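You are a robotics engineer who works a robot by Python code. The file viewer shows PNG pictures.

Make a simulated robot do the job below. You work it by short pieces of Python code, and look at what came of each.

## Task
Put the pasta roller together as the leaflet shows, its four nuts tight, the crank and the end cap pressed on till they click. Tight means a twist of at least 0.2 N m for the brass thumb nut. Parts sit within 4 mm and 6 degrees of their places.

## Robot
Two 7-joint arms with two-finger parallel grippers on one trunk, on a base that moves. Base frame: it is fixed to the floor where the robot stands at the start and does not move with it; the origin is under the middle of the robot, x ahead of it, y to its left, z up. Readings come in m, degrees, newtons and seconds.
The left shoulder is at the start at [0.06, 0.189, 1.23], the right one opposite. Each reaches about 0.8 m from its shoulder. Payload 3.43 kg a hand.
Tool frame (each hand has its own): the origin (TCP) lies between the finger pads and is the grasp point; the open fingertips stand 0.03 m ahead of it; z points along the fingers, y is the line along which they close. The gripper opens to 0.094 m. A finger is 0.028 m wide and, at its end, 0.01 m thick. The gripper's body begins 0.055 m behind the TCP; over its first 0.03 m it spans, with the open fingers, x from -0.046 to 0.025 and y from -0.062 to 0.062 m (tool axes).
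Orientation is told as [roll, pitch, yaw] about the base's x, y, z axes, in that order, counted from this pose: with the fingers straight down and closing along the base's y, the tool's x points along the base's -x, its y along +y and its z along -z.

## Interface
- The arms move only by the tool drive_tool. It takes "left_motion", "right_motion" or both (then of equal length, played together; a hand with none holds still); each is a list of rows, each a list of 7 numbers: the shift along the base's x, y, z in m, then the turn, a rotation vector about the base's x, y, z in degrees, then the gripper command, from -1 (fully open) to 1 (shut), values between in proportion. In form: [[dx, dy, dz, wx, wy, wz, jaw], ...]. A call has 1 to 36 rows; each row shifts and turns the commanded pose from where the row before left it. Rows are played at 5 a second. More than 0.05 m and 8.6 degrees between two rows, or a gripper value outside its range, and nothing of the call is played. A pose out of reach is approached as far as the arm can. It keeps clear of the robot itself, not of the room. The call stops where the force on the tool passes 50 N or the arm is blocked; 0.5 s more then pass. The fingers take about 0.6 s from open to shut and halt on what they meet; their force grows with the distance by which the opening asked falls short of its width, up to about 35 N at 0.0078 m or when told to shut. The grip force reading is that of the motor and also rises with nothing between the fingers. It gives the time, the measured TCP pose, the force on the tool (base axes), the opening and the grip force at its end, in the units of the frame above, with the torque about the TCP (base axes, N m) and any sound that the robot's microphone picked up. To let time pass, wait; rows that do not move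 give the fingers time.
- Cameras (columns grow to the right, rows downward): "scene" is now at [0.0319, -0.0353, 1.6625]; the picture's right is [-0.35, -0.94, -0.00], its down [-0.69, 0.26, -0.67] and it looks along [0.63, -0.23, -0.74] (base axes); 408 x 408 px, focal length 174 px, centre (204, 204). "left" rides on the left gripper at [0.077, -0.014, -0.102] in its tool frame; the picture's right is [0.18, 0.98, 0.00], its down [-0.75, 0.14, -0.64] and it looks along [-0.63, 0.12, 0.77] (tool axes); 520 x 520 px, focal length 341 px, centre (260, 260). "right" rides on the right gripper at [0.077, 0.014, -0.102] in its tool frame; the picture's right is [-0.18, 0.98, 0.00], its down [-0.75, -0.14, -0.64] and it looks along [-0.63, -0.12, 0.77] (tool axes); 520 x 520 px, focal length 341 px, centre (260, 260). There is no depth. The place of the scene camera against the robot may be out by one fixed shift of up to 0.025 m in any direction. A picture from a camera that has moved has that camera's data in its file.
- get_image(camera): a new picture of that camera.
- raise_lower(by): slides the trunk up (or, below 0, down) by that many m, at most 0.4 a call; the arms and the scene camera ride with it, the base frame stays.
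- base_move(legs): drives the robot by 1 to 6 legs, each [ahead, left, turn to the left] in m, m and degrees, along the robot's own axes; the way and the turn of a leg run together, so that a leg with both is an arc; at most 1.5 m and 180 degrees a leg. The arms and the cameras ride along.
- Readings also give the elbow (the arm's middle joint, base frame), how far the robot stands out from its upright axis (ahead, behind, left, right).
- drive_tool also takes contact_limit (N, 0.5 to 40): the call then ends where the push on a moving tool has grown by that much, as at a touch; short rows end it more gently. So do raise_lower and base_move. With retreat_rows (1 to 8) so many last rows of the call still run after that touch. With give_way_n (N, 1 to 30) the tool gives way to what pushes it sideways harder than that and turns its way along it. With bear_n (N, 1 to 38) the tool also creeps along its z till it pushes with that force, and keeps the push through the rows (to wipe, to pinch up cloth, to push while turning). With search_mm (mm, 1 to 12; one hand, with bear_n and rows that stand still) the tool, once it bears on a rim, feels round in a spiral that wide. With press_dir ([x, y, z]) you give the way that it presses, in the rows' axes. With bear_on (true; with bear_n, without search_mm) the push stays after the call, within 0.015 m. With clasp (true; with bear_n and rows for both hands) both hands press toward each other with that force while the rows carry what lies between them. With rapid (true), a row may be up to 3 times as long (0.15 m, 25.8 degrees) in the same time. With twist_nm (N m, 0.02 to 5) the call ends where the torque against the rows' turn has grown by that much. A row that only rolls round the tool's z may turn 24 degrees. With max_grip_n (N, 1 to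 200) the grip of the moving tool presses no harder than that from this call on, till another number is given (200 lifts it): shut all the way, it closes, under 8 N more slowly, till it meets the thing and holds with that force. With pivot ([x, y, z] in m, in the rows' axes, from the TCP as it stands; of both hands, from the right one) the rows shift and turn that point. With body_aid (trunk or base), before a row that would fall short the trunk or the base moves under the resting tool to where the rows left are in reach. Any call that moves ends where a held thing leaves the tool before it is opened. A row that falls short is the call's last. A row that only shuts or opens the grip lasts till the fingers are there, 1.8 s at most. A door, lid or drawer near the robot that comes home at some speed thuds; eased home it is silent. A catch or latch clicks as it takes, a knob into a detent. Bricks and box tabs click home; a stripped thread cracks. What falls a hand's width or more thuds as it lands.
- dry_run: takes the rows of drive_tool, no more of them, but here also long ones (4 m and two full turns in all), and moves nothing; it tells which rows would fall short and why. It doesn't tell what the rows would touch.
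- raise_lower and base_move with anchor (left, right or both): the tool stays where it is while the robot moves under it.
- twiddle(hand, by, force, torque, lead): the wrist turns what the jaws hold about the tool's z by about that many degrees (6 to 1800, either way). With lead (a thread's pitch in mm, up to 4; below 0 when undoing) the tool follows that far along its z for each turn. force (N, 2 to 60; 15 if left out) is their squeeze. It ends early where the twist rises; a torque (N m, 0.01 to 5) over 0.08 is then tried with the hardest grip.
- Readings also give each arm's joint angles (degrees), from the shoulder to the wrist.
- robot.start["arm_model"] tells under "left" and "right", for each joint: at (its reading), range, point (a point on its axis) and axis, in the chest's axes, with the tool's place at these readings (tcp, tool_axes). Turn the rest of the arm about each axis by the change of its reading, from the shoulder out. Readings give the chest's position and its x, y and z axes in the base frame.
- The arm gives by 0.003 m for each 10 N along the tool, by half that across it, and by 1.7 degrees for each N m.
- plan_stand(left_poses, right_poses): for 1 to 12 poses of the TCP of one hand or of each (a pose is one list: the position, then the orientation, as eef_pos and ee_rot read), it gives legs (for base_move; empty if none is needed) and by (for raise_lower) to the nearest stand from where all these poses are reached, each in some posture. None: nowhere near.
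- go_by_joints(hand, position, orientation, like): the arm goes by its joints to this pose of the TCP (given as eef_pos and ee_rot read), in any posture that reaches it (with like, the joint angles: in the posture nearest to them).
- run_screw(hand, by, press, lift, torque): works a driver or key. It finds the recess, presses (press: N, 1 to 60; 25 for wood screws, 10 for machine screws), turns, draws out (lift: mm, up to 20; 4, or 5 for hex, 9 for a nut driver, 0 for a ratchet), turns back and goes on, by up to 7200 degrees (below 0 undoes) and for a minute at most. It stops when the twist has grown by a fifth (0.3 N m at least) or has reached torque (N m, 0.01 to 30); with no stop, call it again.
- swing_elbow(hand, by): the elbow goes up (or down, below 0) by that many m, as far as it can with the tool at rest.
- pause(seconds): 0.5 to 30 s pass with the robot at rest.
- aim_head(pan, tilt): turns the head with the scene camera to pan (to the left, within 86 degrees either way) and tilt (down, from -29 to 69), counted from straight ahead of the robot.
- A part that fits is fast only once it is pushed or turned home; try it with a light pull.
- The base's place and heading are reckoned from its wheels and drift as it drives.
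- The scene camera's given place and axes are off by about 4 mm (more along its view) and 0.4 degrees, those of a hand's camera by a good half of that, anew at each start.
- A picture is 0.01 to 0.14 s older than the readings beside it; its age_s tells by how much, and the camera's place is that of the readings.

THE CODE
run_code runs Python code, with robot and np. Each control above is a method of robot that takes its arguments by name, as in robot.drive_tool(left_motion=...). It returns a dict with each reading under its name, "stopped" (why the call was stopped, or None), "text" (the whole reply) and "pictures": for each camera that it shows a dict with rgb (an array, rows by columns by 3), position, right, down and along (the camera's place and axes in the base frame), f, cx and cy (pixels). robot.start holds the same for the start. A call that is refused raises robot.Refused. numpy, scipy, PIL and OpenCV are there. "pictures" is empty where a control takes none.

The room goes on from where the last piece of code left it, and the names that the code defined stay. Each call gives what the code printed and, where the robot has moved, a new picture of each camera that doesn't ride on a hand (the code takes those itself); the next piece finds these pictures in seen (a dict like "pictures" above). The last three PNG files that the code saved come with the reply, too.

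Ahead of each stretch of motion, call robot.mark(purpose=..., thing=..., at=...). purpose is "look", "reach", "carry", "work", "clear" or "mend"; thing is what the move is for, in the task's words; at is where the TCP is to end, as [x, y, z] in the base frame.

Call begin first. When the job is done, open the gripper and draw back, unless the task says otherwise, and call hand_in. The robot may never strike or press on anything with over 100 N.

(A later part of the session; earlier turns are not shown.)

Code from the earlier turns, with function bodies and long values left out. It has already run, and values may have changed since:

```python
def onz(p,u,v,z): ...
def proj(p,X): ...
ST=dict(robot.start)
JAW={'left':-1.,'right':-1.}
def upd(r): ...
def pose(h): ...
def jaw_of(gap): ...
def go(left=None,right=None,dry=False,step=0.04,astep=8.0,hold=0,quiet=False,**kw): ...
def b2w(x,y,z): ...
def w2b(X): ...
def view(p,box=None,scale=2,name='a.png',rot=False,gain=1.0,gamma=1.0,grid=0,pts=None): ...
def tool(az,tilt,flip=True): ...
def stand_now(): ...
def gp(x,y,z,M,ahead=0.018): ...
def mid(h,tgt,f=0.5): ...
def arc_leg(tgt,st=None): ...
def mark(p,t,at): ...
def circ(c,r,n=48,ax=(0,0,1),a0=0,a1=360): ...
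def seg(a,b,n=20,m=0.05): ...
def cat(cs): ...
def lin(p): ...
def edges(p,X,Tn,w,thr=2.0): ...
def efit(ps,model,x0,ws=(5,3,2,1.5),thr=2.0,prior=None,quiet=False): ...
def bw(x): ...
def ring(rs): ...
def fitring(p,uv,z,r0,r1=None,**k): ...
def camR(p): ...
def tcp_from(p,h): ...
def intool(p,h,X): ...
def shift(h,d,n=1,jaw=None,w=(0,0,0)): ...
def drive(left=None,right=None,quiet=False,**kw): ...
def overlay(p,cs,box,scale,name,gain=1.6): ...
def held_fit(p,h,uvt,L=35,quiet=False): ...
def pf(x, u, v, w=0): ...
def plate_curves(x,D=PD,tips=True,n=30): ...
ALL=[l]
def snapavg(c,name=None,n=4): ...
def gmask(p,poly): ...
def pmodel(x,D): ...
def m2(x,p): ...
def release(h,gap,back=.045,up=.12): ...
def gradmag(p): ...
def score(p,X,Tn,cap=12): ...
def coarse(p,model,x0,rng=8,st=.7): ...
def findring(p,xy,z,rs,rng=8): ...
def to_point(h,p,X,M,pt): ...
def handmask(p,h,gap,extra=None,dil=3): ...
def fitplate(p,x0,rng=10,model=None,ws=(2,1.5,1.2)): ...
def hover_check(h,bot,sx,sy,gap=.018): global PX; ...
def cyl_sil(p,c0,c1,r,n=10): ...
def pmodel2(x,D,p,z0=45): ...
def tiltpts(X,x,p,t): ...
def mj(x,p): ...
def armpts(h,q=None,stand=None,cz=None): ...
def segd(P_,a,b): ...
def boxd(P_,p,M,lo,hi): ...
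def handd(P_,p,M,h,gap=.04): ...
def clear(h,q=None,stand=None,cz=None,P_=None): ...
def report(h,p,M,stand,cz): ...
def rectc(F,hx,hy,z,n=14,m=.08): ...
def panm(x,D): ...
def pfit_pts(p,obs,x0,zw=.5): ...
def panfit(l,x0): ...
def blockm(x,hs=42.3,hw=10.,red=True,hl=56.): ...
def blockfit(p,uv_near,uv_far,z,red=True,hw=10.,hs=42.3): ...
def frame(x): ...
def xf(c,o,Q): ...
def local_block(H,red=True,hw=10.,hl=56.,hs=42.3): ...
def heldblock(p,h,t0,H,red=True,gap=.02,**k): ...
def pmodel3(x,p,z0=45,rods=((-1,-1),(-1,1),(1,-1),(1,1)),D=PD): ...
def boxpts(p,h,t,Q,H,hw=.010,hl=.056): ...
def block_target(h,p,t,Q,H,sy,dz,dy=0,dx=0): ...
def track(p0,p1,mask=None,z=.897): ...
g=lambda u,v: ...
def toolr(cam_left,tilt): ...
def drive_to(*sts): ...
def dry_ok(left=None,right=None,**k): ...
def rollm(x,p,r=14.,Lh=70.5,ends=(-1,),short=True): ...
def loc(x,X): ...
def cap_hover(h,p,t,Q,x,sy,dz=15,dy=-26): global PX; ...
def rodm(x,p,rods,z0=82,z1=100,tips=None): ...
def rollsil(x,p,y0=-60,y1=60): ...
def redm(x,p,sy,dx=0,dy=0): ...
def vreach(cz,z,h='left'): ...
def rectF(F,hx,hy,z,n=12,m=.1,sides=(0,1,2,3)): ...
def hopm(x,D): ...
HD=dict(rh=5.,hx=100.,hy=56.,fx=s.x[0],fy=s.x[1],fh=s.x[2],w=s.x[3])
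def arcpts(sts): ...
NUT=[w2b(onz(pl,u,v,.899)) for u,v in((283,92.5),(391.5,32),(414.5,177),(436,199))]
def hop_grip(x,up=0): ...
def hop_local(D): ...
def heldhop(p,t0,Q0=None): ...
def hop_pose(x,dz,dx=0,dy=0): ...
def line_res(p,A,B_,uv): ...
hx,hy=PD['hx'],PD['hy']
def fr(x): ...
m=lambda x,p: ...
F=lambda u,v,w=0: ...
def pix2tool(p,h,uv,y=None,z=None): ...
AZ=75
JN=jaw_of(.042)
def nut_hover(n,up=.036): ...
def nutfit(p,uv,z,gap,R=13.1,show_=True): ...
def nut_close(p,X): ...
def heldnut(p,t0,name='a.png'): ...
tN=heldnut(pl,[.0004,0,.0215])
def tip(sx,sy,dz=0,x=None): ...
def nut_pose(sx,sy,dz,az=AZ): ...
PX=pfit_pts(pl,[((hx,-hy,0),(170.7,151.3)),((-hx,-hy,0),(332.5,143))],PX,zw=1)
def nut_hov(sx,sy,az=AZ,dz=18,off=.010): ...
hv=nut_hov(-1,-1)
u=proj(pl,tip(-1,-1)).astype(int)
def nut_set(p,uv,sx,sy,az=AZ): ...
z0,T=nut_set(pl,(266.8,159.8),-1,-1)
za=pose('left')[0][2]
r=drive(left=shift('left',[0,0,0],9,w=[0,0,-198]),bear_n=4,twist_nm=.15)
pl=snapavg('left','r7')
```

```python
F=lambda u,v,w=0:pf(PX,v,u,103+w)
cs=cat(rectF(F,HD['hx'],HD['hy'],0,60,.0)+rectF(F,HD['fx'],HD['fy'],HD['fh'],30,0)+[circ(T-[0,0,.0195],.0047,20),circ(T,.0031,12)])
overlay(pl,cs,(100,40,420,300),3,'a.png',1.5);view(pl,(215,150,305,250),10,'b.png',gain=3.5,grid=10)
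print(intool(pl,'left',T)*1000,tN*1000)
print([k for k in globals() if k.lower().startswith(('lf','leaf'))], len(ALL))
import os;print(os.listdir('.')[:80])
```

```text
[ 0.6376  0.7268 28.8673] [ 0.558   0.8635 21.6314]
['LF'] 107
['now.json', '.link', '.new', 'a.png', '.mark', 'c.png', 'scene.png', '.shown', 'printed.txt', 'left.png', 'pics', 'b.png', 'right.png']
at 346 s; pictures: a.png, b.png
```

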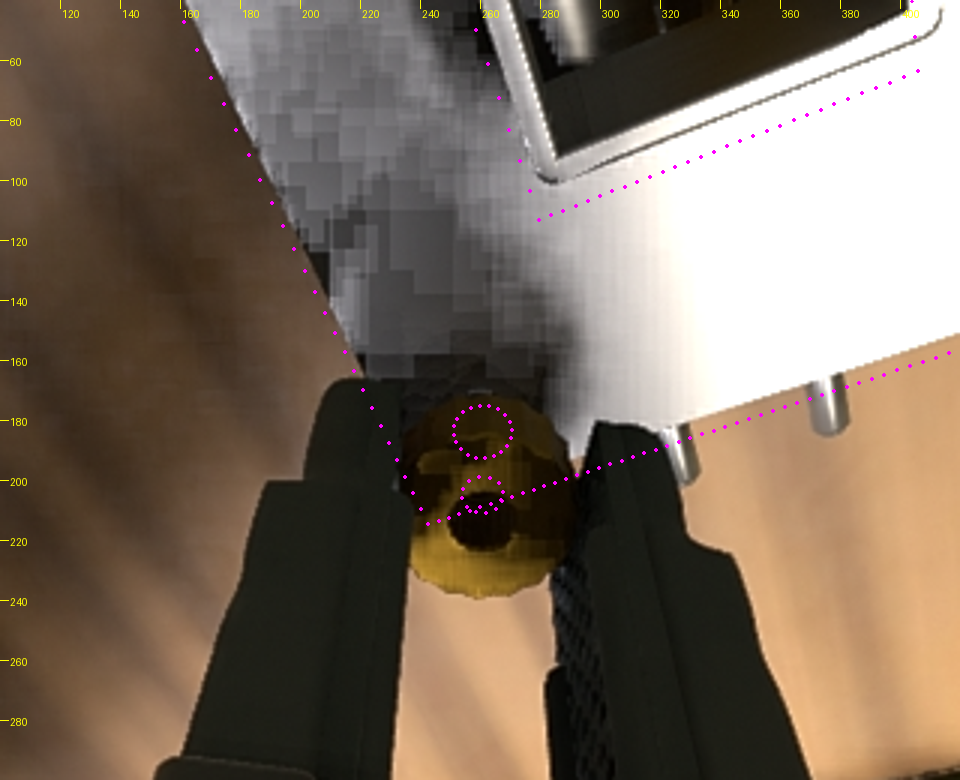

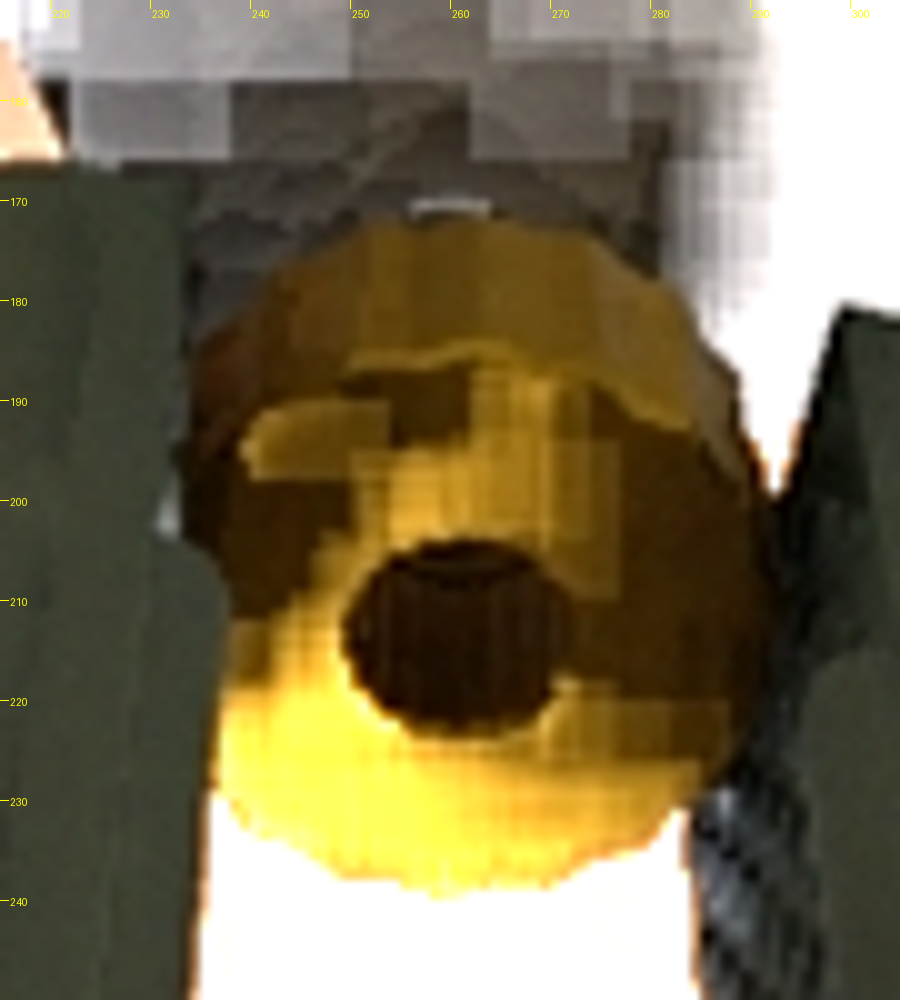

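```python
r=drive(left=shift('left',[-.0004,.0004,-.001],1)+shift('left',[0,0,-.014],7),contact_limit=4)
print('below tip',(z0-pose('left')[0][2])*1000,ST.get('heard'))
pl=snapavg('left','r8');view(pl,(190,130,330,260),7,'a.png',gain=2.5)
```

```text
t 347.9 stopped: stopped in row 6 (left hand): the force on the tool changed by as much as was asked; the commanded pose now lies on the row's line, as far along as the tool got
  left [0.8314 0.1464 1.0404] [  -0.1    0.  -141.4] F [0.1, 1.9, 1.0] T [0.07, 0.07, 0.02] gap 0.0246 gf 35.1 q [106.2, 37.8, 25.3, 90.2, -0.3, 26.7, -147.1]
  > left joints allow a turn about the tool's z of: [20.0, -320.0]
  > stops so far: 2
  > stopped in row 6 (left hand): the force on the tool changed by as much as was asked; the commanded pose now lies on the row's line, as far along as the tool got
below tip 12.871394831445393 thud
at 348 s; pictures: scene, a.png
```

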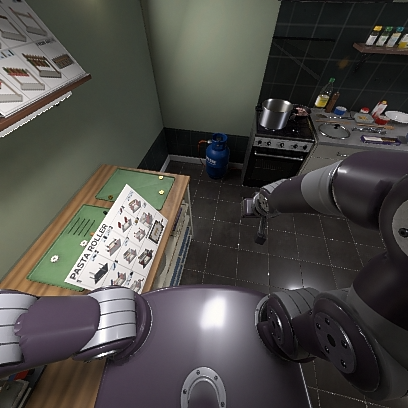

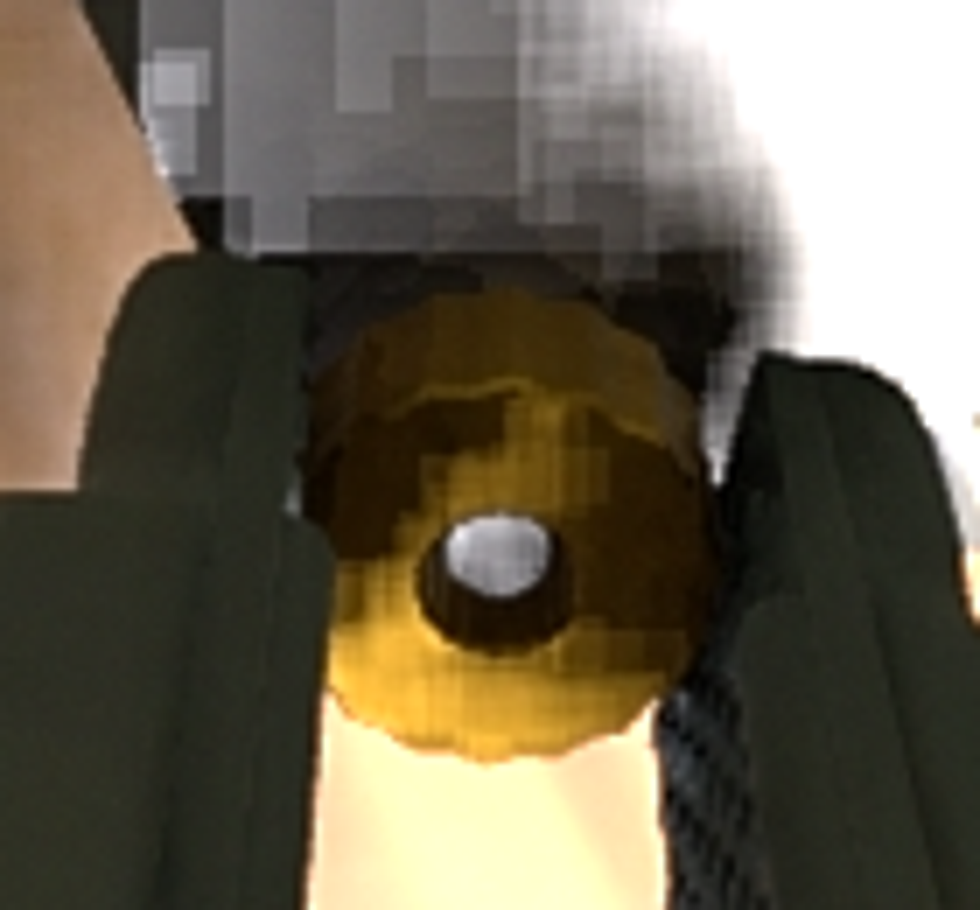

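```python
ST.pop('heard',None);za=pose('left')[0][2]
r=upd(robot.twiddle(hand='left',by=720,force=15,torque=.3,lead=1.25))
print(r['text']);print('sunk',(za-pose('left')[0][2])*1000)
pl=snapavg('left','r9');view(pl,(160,110,360,280),5,'a.png',gain=2.0)
```

```text
time_s: 392.3
left_eef_pos: [0.8314, 0.1477, 1.04]
left_ee_rot: [-0.4, -0.6, -142.0]
left_contact_force: [-0.7, 0.3, 0.4]
left_mean force: [-0.25, -0.08, -0.11]
left_wrist_torque: [-0.01, 0.01, 0.0]
left_finger_gap: 0.0392
left_gripper_force: 0.1
left_joint angles: [106.4, 35.4, 31.2, 85.3, 0.1, 28.5, -148.2]
left_elbow: [0.6771, 0.1309, 1.4665]
right_eef_pos: [0.03, -0.1296, 1.2368]
right_ee_rot: [0.0, -25.1, -100.2]
right_contact_force: [0.0, 0.7, 0.4]
right_mean force: [0.09, 0.04, 0.17]
right_wrist_torque: [-0.02, -0.03, -0.04]
right_finger_gap: 0.0306
right_gripper_force: 0.0
right_joint angles: [-7.4, -8.4, 14.2, 137.7, -15.0, 12.0, 21.4]
right_elbow: [0.0531, 0.1431, 1.6181]
trunk travel left (down, up): [-0.879, 0.111]
robot x, y, heading: [0.2488, 0.1947, -100.4]
stands out: [0.386, 0.262, 0.645, 0.266]
chest position: [0.2512, 0.1974, 1.3068]
chest axes: [[-0.1778, -0.9841, 0.0004], [0.9841, -0.1778, -0.0013], [0.0014, 0.0002, 1.0]]
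head pan, tilt: [0.0, 51.9]
stops so far: 2
fingers rolled: 720.0
strokes: 5
sunk 0.39999999999995595
at 392 s; pictures: scene, a.png
```

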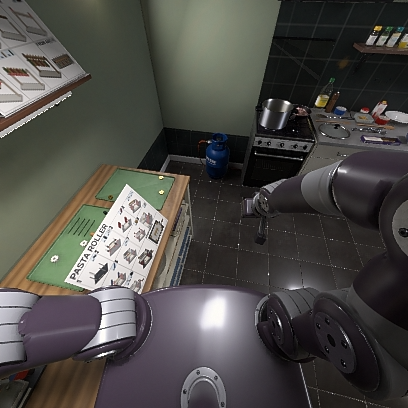

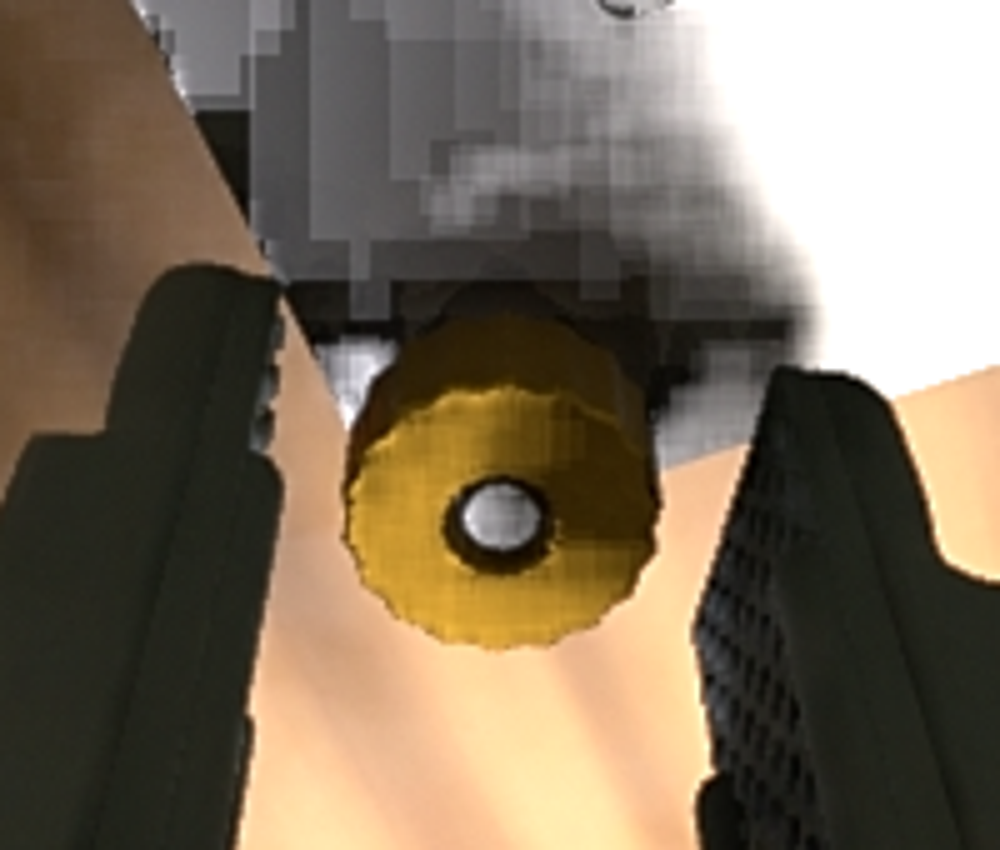

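```python
def seenut(p,t0,gap,name='a.png',zp=.3):
    a,B=tcp_from(p,'left');handmask(p,'left',gap,dil=0)
    m=lambda v,p:cat([circ(a+B@(v[:3]/1000),.0132,72,ax=B[:,2]),circ(a+B@(v[:3]/1000),.00487,30,ax=B[:,2])])
    v=efit(p,m,np.array(t0)*1000,ws=(4,3,2,1.5),prior=[0,0,zp]);u=proj(p,a+B@v/1000).astype(int)
    if name: overlay(p,m(v,p),(u[0]-70,u[1]-60,u[0]+70,u[1]+50),7,name,1.8)
    return v/1000
t=seenut(pl,[0,.0005,.0215],.039)
a,B=tcp_from(pl,'left');print('nut top',w2b(a+B@t)*1000,'T',w2b(T)*1000)
```

```text
fit [-0.61  0.62 22.23] n 98 / 102 inl 76 med 0.3
nut top [ 740.9008  403.5009 1015.6885] T [ 742.5294  404.0717 1019.5325]
at 392 s; pictures: a.png
```

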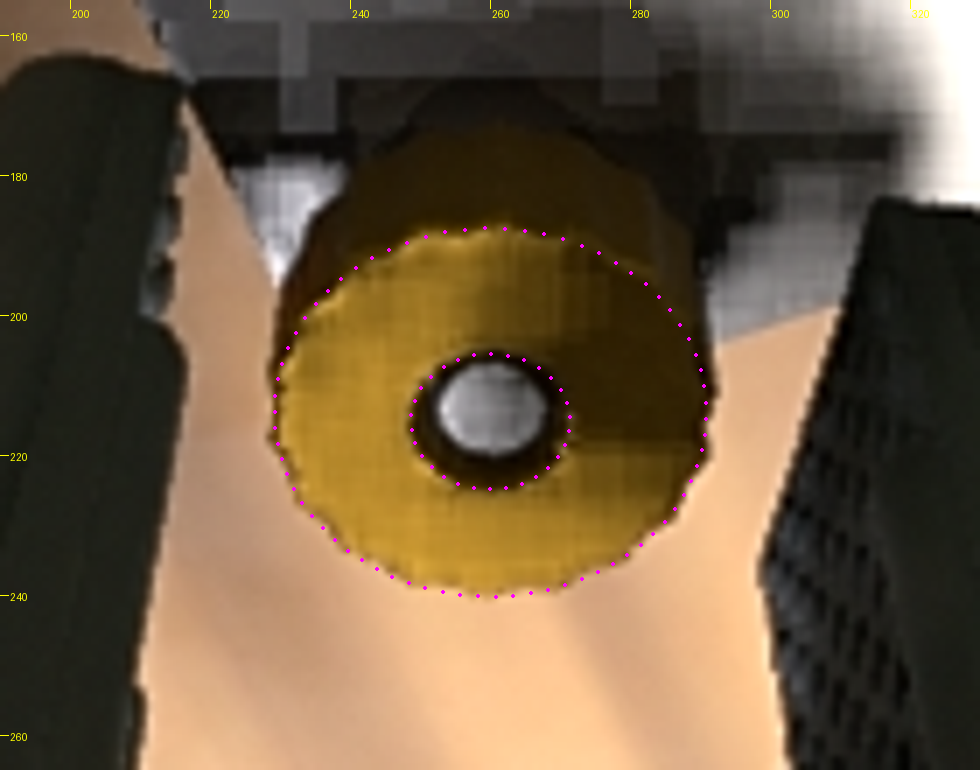

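```python
AX=np.array([.0007,.00086,0])
def az_now():
    _,M=pose('left');y=w2b(M[:,1]);return np.degrees(np.arctan2(y[1],y[0]))-90
def level_w():
    _,M=pose('left');return np.degrees(np.cross(M[:,2],[0,0,-1.]))
def toolF():
    _,M=pose('left');return (M.T@np.array(ST['left_contact_force'])).round(1),(M.T@np.array(ST['left_wrist_torque'])).round(2)
def roll(deg,jaw,dz=0):   # deg>0: clockwise from above
    n=int(np.ceil(abs(deg)/23.5));return shift('left',[0,0,dz],n,jaw,[0,0,-deg])
JO=jaw_of(.034)
d=B@np.array([t[0]-AX[0],t[1]-AX[1],0]);d[2]=-.0005
JAW['left']=jaw_of(.039)
rows=shift('left',d,1,JO,level_w())+roll(-300,JO)+shift('left',[0,0,0],1,1.)+roll(170,1.,-.0006)
r=drive(left=rows,max_grip_n=15,twist_nm=.15);print(toolF(),r.get('heard'))
pl=snapavg('left','s0');t=seenut(pl,[0,.0005,.0215],.025)
```

```text
t 398.7 stopped: None
  left [0.8326 0.148  1.0383] [  0.3  -0.1 -11.8] F [4.3, 3.5, 1.8] T [0.02, 0.0, 0.0] gap 0.0234 gf 13.8 q [106.2, 34.6, 32.4, 85.3, -0.5, 27.4, -17.3]
  > left joints allow a turn about the tool's z of: [150.0, -190.0]
  > stops so far: 2
(array([-3.5,  4.3, -1.8]), array([-0.02,  0.  ,  0.  ])) None
   fit [-0.15  0.75 21.12] n 67 / 102 inl 51 med 0.39
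at 399 s; pictures: scene, a.png
```

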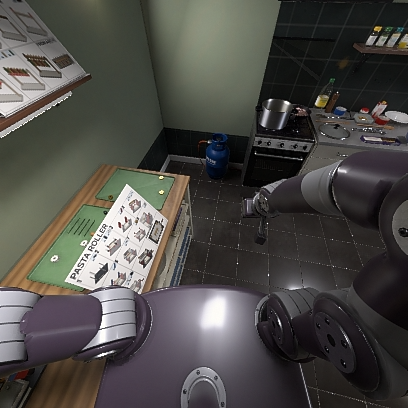

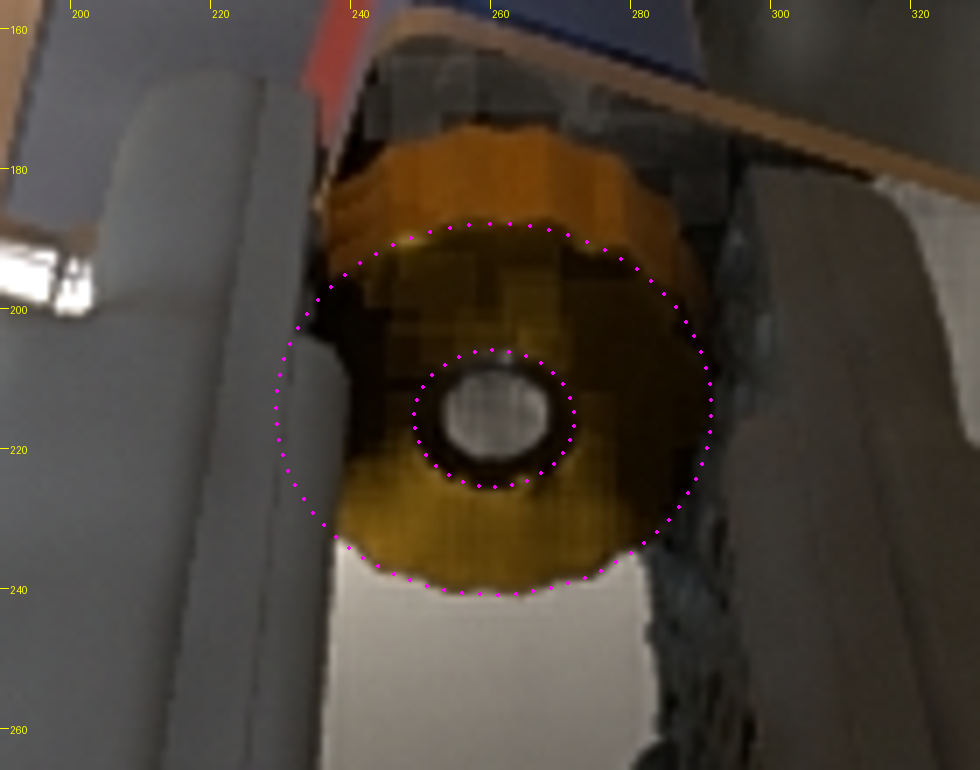

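```python
rows=shift('left',[.0003,.00025,0],1,1.,[0,0,-20])+roll(115,1.,-.0005)+shift('left',[0,0,0],1,JO)+roll(-305,JO)
r=drive(left=rows,twist_nm=.15);print(toolF(),r.get('heard'))
if not r['stopped']:
    r=drive(left=shift('left',[0,0,0],1,1.)+roll(305,1.,-.0011),twist_nm=.15);print(toolF(),r.get('heard'))
pl=snapavg('left','s1');t=seenut(pl,[0,.0005,.0215],.025)
```

```text
t 403.3 stopped: None
  left [0.8316 0.147  1.0378] [  0.1   0.2 158.6] F [0.4, 1.5, -0.6] T [0.02, 0.03, -0.01] gap 0.0338 gf 0.2 q [106.5, 34.6, 32.7, 84.9, 0.3, 27.6, 152.0]
  > left joints allow a turn about the tool's z of: [320.0, -20.0]
  > stops so far: 2
(array([-0.2, -1.5,  0.6]), array([ 0.01, -0.04,  0.01])) None
t 407.0 stopped: None
  left [0.8312 0.1484 1.0365] [   0.3    0.4 -147.3] F [2.5, 0.7, 2.2] T [0.01, 0.02, 0.05] gap 0.0252 gf 12.7 q [106.4, 34.5, 33.0, 85.0, 0.2, 27.0, -153.6]
  > left joints allow a turn about the tool's z of: [20.0, -320.0]
  > stops so far: 2
(array([ 2.5,  0.8, -2.2]), array([ 0.02, -0.01, -0.05])) None
   fit [-0.49  0.79 21.28] n 65 / 102 inl 48 med 0.35
at 407 s; pictures: scene, a.png
```

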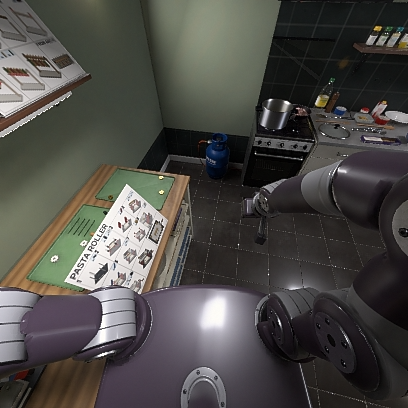

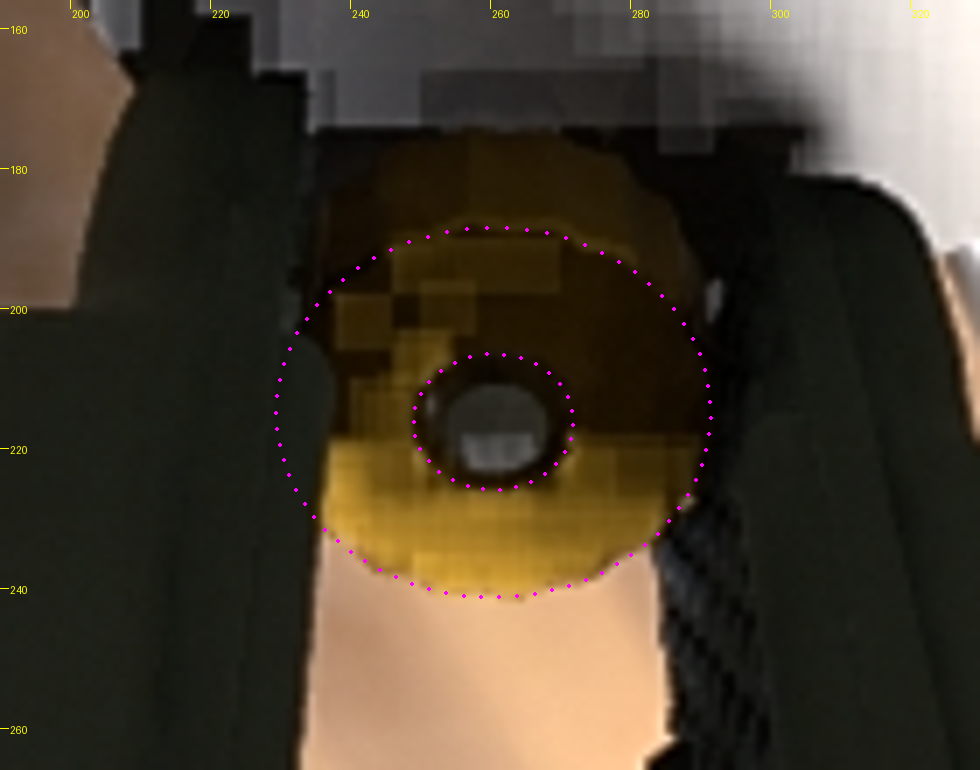

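```python
def stroke(deg=305,dz=None):
    drive(left=shift('left',[0,0,0],1,JO)+roll(-deg,JO),quiet=True)
    a0=az_now();r=drive(left=shift('left',[0,0,0],1,1.)+roll(deg,1.,-deg/360*.00125 if dz is None else dz),twist_nm=.15);print(toolF(),r.get('heard'),'turned',(a0-az_now())%360);return r
r=stroke()
pl=snapavg('left','s2');t=seenut(pl,[0,.0005,.0215],.025)
```

```text
t 413.4 stopped: stopped in row 10 (left hand): the torque grew by the amount asked; the commanded pose is now the measured one
  left [0.8329 0.1479 1.0348] [ 0.2  0.5 -3.3] F [2.5, 1.5, 0.0] T [0.08, -0.01, -0.1] gap 0.0239 gf 7.6 q [106.3, 35.0, 33.0, 84.0, -0.4, 28.4, -9.0]
  > left joints allow a turn about the tool's z of: [160.0, -180.0]
  > stops so far: 2
  > stopped in row 10 (left hand): the torque grew by the amount asked; the commanded pose is now the measured one
(array([-2.4,  1.6, -0. ]), array([-0.08, -0.01,  0.1 ])) None turned 161.79825459543156
   fit [-1.72  0.98 21.29] n 67 / 102 inl 52 med 0.33
at 413 s; pictures: scene, a.png
```

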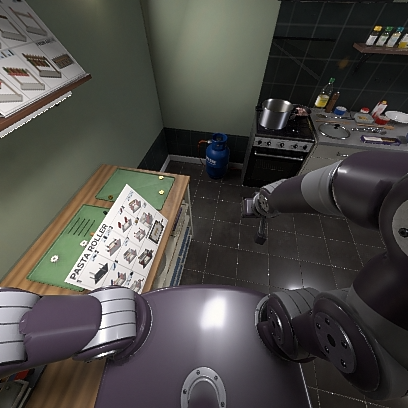

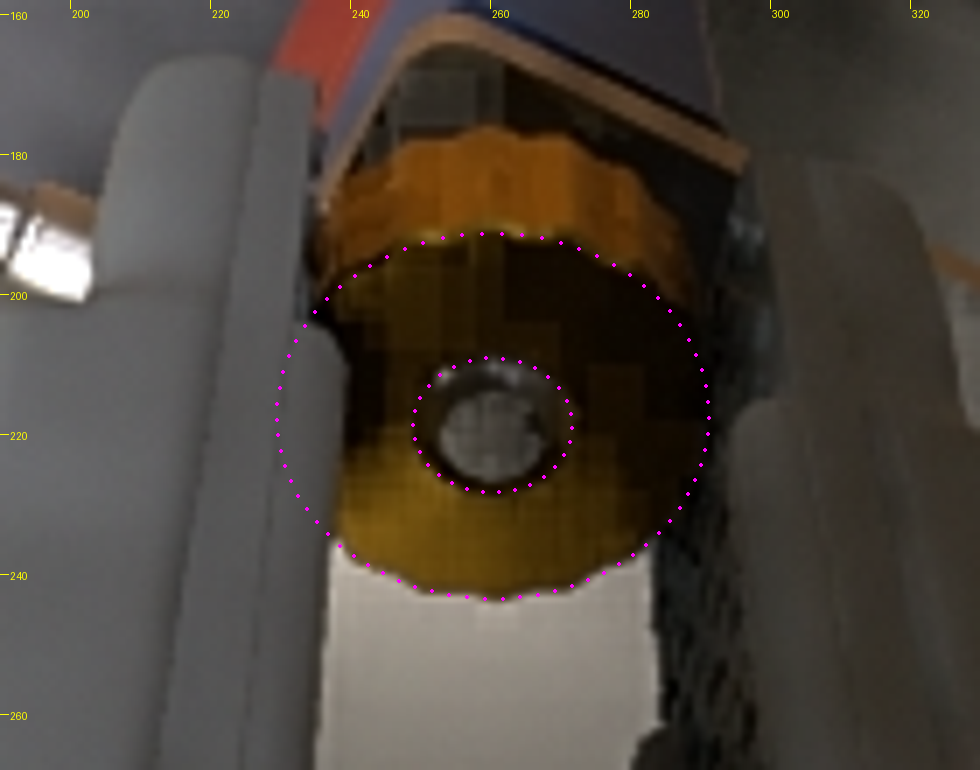

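```python
def tighten(nm=.3,deg=60,st=3):
    drive(left=shift('left',[0,0,0],1,1.),max_grip_n=200,quiet=True);print('before',toolF(),ST['left_finger_gap'],ST['left_gripper_force'])
    a0=az_now();r=drive(left=shift('left',[0,0,0],int(deg/st),1.,[0,0,-deg]),twist_nm=nm);print(toolF(),r.get('heard'),'turned',(a0-az_now()+180)%360-180);return r
r=tighten();print(r['text'][:400])
pl=snapavg('left','s3');t=seenut(pl,[-.001,.0005,.0215],.025)
```

```text
before (array([-1.9,  1.5,  0.6]), array([0.03, 0.03, 0.03])) 0.0234 32.9
t 414.9 stopped: stopped in row 3 (left hand): the torque grew by the amount asked; the commanded pose is now the measured one
  left [0.8327 0.148  1.0348] [ 0.2  0.4 -7.9] F [-0.6, 2.8, 0.5] T [0.11, -0.18, -0.13] gap 0.0234 gf 33.1 q [106.2, 35.1, 33.0, 84.0, -0.6, 28.4, -13.3]
  > left joints allow a turn about the tool's z of: [160.0, -180.0]
  > stops so far: 2
  > stopped in row 3 (left hand): the torque grew by the amount asked; the commanded pose is now the measured one
(array([ 1. ,  2.7, -0.5]), array([-0.13, -0.16,  0.13])) None turned 4.499301892401576
time_s: 414.9
left_eef_pos: [0.8327, 0.148, 1.0348]
left_ee_rot: [0.2, 0.4, -7.9]
left_contact_force: [-0.6, 2.8, 0.5]
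left_wrist_torque: [0.11, -0.18, -0.13]
left_finger_gap: 0.0234
left_gripper_force: 33.1
left_joint angles: [106.2, 35.1, 33.0, 84.0, -0.6, 28.4, -13.3]
left_elbow: [0.6732, 0.1272, 1.4634]
right_eef_pos: [0.027, -0.1298, 1.2361]
right_ee_rot: [0.0, -25.2, -100.2]
right_contact_fo
   fit [-2.08  0.83 21.41] n 66 / 102 inl 51 med 0.29
at 415 s; pictures: scene, a.png
```

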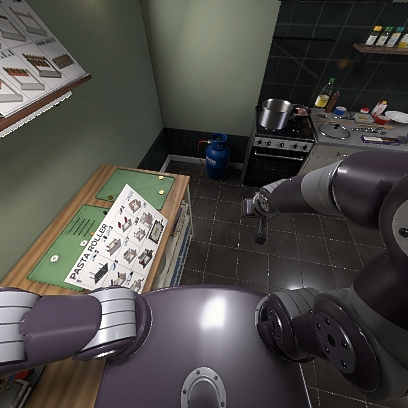

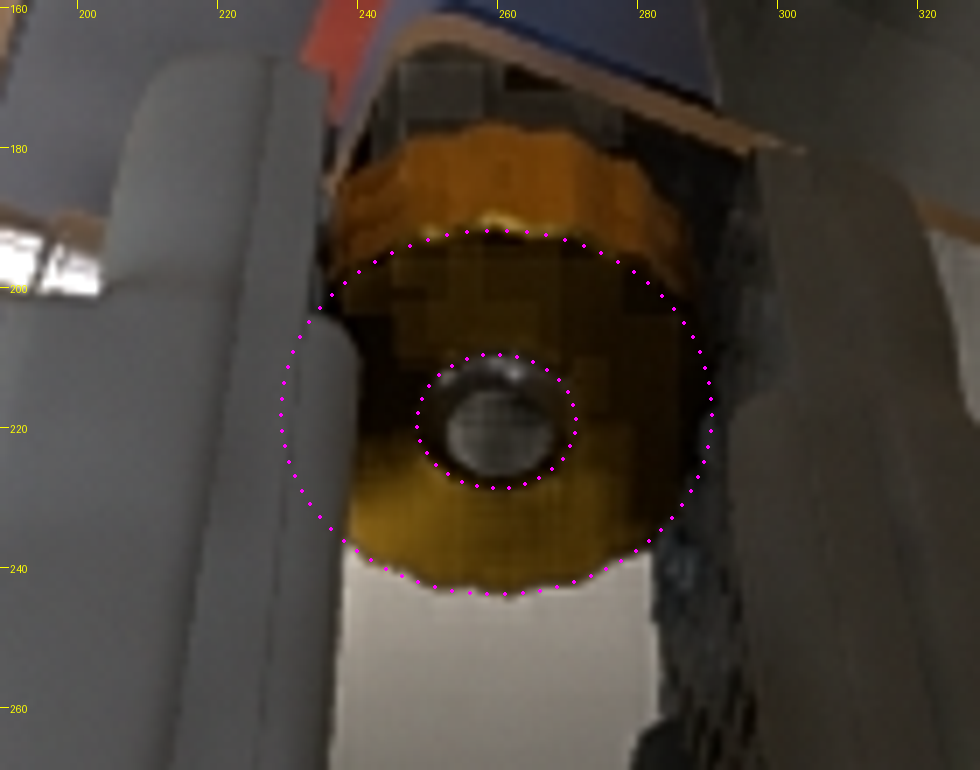

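```python
a0=az_now();r=drive(left=shift('left',[0,0,0],3,1.,[0,0,-2.4])+shift('left',[0,0,0],2,1.));print(toolF(),r.get('heard'),'turned',(a0-az_now()+180)%360-180)
pl=snapavg('left','s4');view(pl,(190,150,330,260),7,'a.png',gain=1.8)
```

```text
t 415.9 stopped: None
  left [0.8327 0.148  1.0348] [ 0.2  0.6 -9.2] F [-0.3, 1.1, 3.4] T [-0.04, 0.0, 0.21] gap 0.0234 gf 33.0 q [106.2, 35.2, 32.9, 83.9, -0.7, 28.5, -14.5]
  > left joints allow a turn about the tool's z of: [150.0, -180.0]
  > stops so far: 2
(array([ 0.5,  1. , -3.4]), array([ 0.04, -0.01, -0.21])) None turned 1.3006981075984072
at 416 s; pictures: scene, a.png
```

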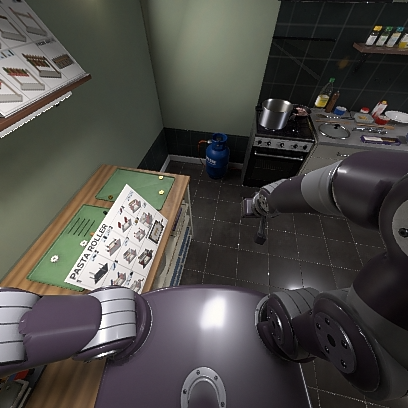

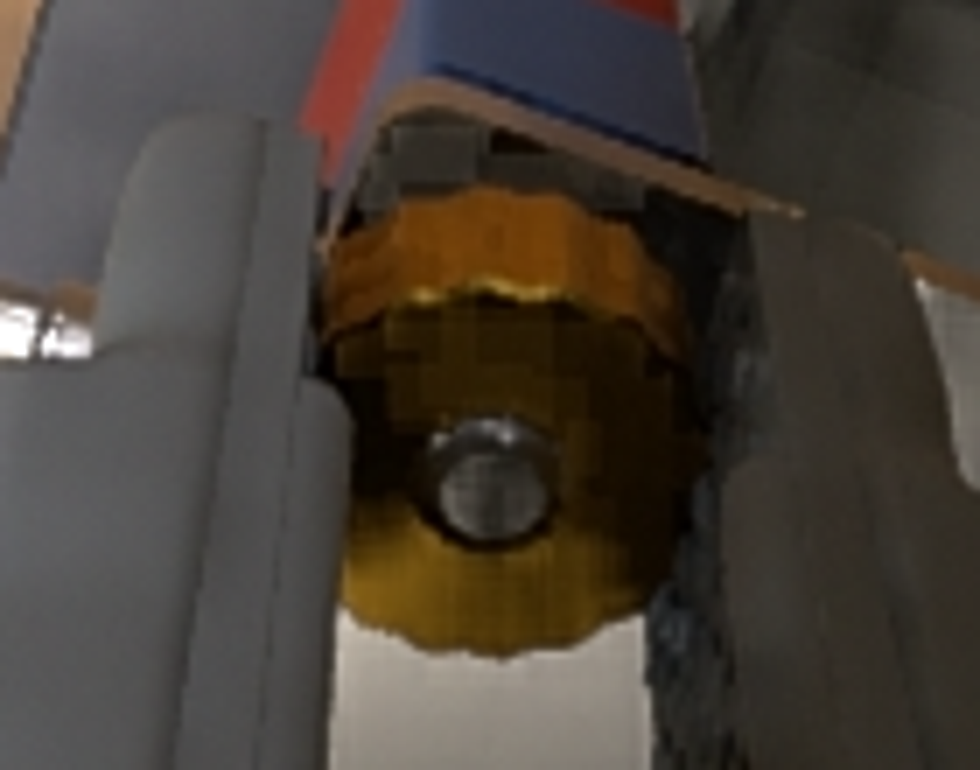

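```python
a0=az_now();r=drive(left=shift('left',[0,0,0],2,1.,[0,0,-1.2])+shift('left',[0,0,0],2,1.));print(toolF(),r.get('heard'),'turned',(a0-az_now()+180)%360-180)
```

```text
t 416.8 stopped: None
  left [0.8327 0.148  1.0348] [  0.2   0.6 -10.5] F [-0.6, 2.4, 1.0] T [0.04, 0.05, 0.33] gap 0.0234 gf 33.1 q [106.2, 35.1, 33.0, 84.0, -0.7, 28.4, -15.8]
  > left joints allow a turn about the tool's z of: [150.0, -190.0]
  > stops so far: 2
(array([ 1. ,  2.3, -1. ]), array([-0.03,  0.06, -0.33])) None turned 1.3000000000000114
at 417 s; pictures: scene
```

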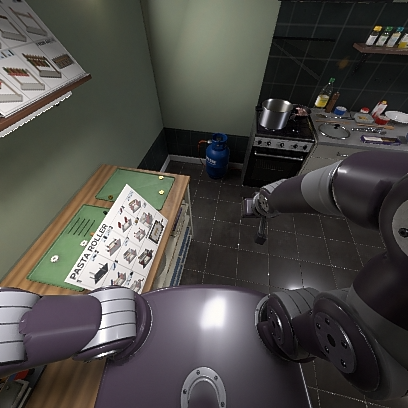

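```python
def nut_leave(az=85,x=.80,y=None):
    p0,M0=pose('left');b=w2b(p0);mark('clear','brass thumb nut',p0+[0,0,.07])
    drive(left=shift('left',[0,0,0],1,JO),quiet=True)
    a=az_now();a=(a+140)%360-140
    n=max(3,int(np.ceil(abs(az-a)/8)));y=b[1]-.04 if y is None else y
    rows=shift('left',[0,0,.03],1,JO)+shift('left',b2w(x-b[0],y-b[1],1.105-b[2]-.03),n,JN,[0,0,az-a])
    return drive(left=rows)
nut_leave()
pl=snapavg('left','t0');view(pl,(0,0,520,340),2,'a.png',gain=1.3,grid=20)
def nut_fetch(k,S,az):
    ph=b2w(NUT[k][0],NUT[k][1],.9545);Mh=tool(az,0,False);report('left',ph-[0,0,.035],Mh,S,1.306)
    mark('reach','brass thumb nut',ph-[0,0,.035]);r=drive_to(S)
    return ph,Mh
ph,Mh=nut_fetch(3,(.152,-.31,-81.6),85)
if dry_ok(left=[(ph,Mh,JN)]):
    go(left=[(ph,Mh,JN)])
    pl=snapavg('left','t1');view(pl,(0,0,520,340),2,'b.png',gain=1.4,grid=20,pts=[b2w(*NUT[3])])
```

```text
t 420.5 stopped: None
  left [0.8739 0.0915 1.1046] [-0.1  0.6 66.5] F [0.4, 0.2, 0.0] T [0.03, -0.01, -0.01] gap 0.042 gf 0.0 q [98.9, 33.8, 25.7, 78.6, 0.8, 42.0, 67.3]
  > left joints allow a turn about the tool's z of: [240.0, -100.0]
  > stops so far: 2
left slope 38 .. 58 clear 0.088 .. 0.15 best (23.0, array([80., 77.,  3., 68., -0., 32., 86.])) {'fing': np.float64(0.198), 'body': np.float64(0.182), 'cam': np.float64(0.274)}
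base None [  0.1592  -0.3022 -81.1   ]
6 rows; every row is in reach
t 425.9 stopped: None
  left [ 0.6821 -0.5992  0.9527] [ 0.  -0.1 66.3] F [0.1, -0.6, 0.1] T [-0.01, -0.01, -0.03] gap 0.042 gf 0.1 q [78.6, 60.8, 24.8, 59.8, -0.3, 34.6, 87.4]
  > left joints allow a turn about the tool's z of: [260.0, -80.0]
  > stops so far: 2
at 426 s; pictures: scene, a.png, b.png
```

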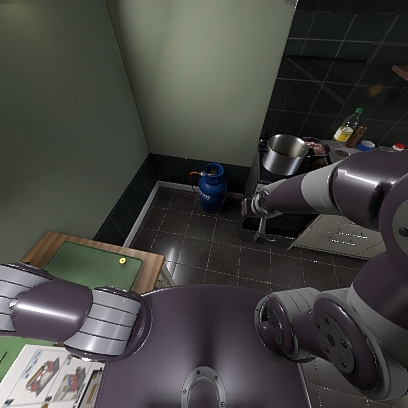

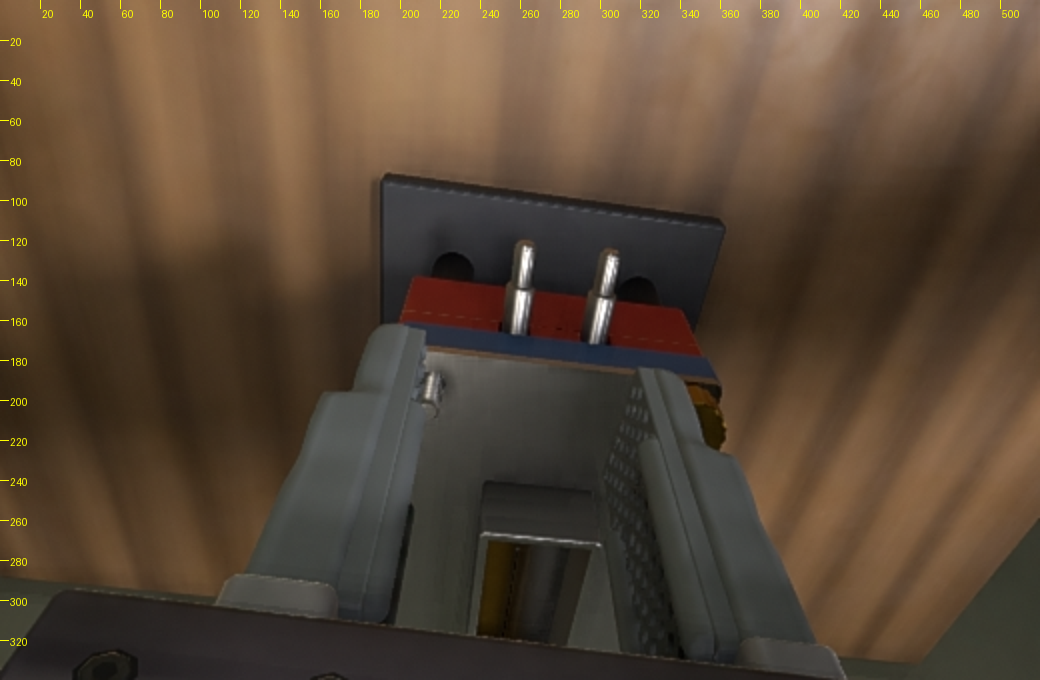

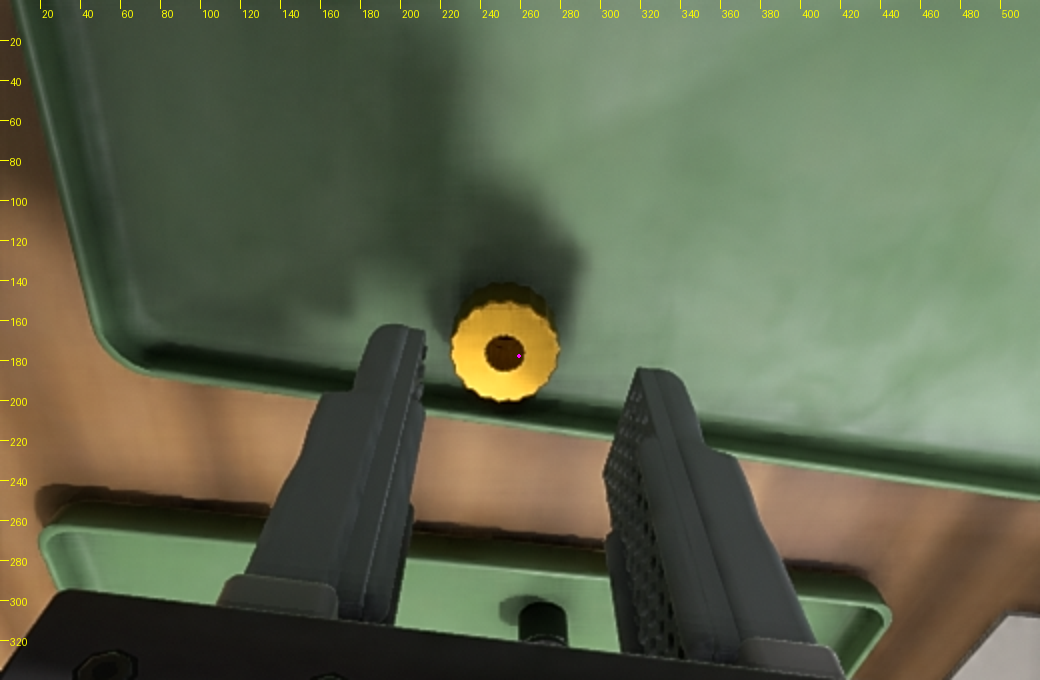

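```python
NZ=.903;NH=.0177;TN=np.array([.0021,.00086,.017]);NR,NRH=.01272,.0047
def nut_pick(p,uv,az):
    X,v=nutfit(p,uv,NZ,.042,R=12.7,show_=False)
    d,w=to_point('left',p,X,tool(az,0,False),TN);print(w2b(d)*1000,w)
    drive(left=shift('left',d,3,JN,w),quiet=True)
    q=snapavg('left');X,v=nutfit(q,proj(q,X),NZ,.042,R=12.7,show_=False);t=intool(q,'left',X);print('in tool',t*1000)
    _,M=pose('left');e=t-TN;e[2]=0
    if np.linalg.norm(e)>.004: print('far off');return None
    drive(left=shift('left',M@e,1,jaw_of(.036))+shift('left',[0,0,0],1,1.0),quiet=True)
    mark('carry','brass thumb nut',pose('left')[0]+[0,0,.025])
    drive(left=shift('left',[0,0,.025],2,1.0))
    q=snapavg('left');return seenut(q,[TN[0],TN[1],t[2]],.025,zp=3)
def seenut(p,t0,gap,name='a.png',zp=.3):
    a,B=tcp_from(p,'left');handmask(p,'left',gap,dil=0)
    m=lambda v,p:cat([circ(a+B@(v[:3]/1000),NR,72,ax=B[:,2]),circ(a+B@(v[:3]/1000),NRH,30,ax=B[:,2])])
    v=efit(p,m,np.array(t0)*1000,ws=(4,3,2,1.5),prior=[0,0,zp]);u=proj(p,a+B@v/1000);print('pixel',u.round(1));u=u.astype(int)
    if name: overlay(p,m(v,p),(u[0]-70,u[1]-60,u[0]+70,u[1]+50),7,name,1.5)
    return v/1000
tN=nut_pick(pl,(252.5,176.5),85)
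```

```text
fit [ 840.83 -353.28   12.78    4.68] n 90 / 90 inl 80 med 0.17
[  4.4222  -1.2329 -32.5737] [-0.2264 -0.0897  0.2249]
   fit [ 839.36 -353.18   12.74    4.77] n 86 / 90 inl 74 med 0.18
in tool [ 4.0511  0.6527 17.018 ]
t 429.3 stopped: None
  left [ 0.6858 -0.6016  0.9458] [-0.3  0.2 66.7] F [0.1, -0.2, -0.6] T [0.04, 0.01, 0.01] gap 0.0247 gf 34.8 q [78.7, 62.7, 24.1, 58.1, 0.5, 34.8, 87.2]
  > left joints allow a turn about the tool's z of: [260.0, -80.0]
  > stops so far: 2
   fit [ 2.52  0.38 17.03] n 69 / 102 inl 61 med 0.2
pixel [260.9 215.8]
at 429 s; pictures: scene, a.png
```

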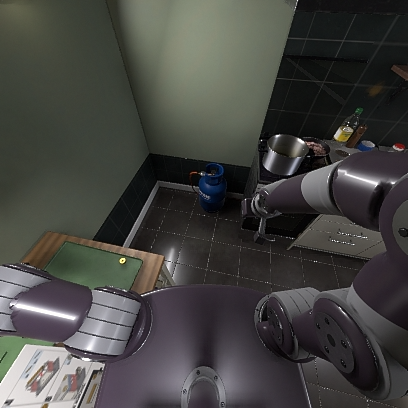

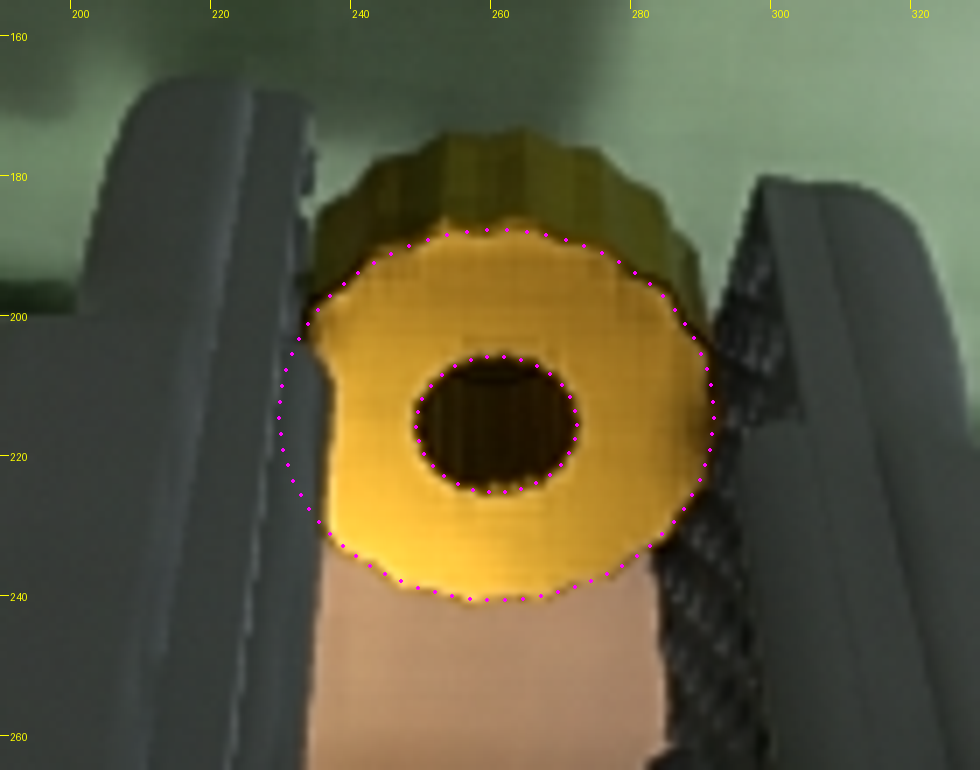

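```python
def nut_pose(sx,sy,dz,az):
    M=tool(az,0,False);return tip(sx,sy,dz+NH*1000)-M@tN,M
def nut_hov(sx,sy,az,dz=14,off=.010):
    P_,M=nut_pose(sx,sy,dz,az);return P_-off*M[:,0],M
def nut_show(sx,sy):
    p=snapavg('left');u=proj(p,tip(sx,sy)).astype(int);overlay(p,circ(tip(sx,sy),.0031,16),(u[0]-60,u[1]-60,u[0]+60,u[1]+60),8,'a.png',1.3);return p
st=stand_now();cp=b2w(st[0]+.645,st[1]+.07,1.10);S=(.176,.265,-81.3)
hv=nut_hov(1,-1,172);report('left',*hv,S,1.306)
mark('carry','brass thumb nut',nut_pose(1,-1,0,172)[0])
go(left=[(cp,tool(140,0,False),1)])
r=drive_to(S)
if dry_ok(left=[hv]):
    go(left=[hv],step=.03);pl=nut_show(1,-1)
```

```text
left slope 37 .. 51 clear 0.243 .. 0.237 best (16.0, array([102.,  51.,   7.,  83.,  -0.,  39., 151.])) {'fing': np.float64(0.27), 'body': np.float64(0.233), 'cam': np.float64(0.342)}
t 431.3 stopped: None
  left [ 0.6882 -0.4764  1.0994] [ -0.1  -0.3 121.5] F [0.1, -0.5, -1.1] T [0.04, -0.03, -0.02] gap 0.0247 gf 35.1 q [93.3, 36.0, 25.2, 76.2, -0.4, 42.5, 127.9]
  > left joints allow a turn about the tool's z of: [300.0, -40.0]
  > stops so far: 2
base None [  0.159    0.2829 -81.    ]
4 rows; every row is in reach
t 436.2 stopped: None
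  left [0.8978 0.1235 1.0678] [ -0.2  -0.1 153.6] F [-0.5, -0.3, -1.0] T [0.01, 0.02, -0.01] gap 0.0247 gf 35.1 q [99.4, 43.4, 24.2, 70.1, -0.3, 42.1, 153.8]
  > left joints allow a turn about the tool's z of: [320.0, -10.0]
  > stops so far: 2
at 436 s; pictures: scene, a.png
```

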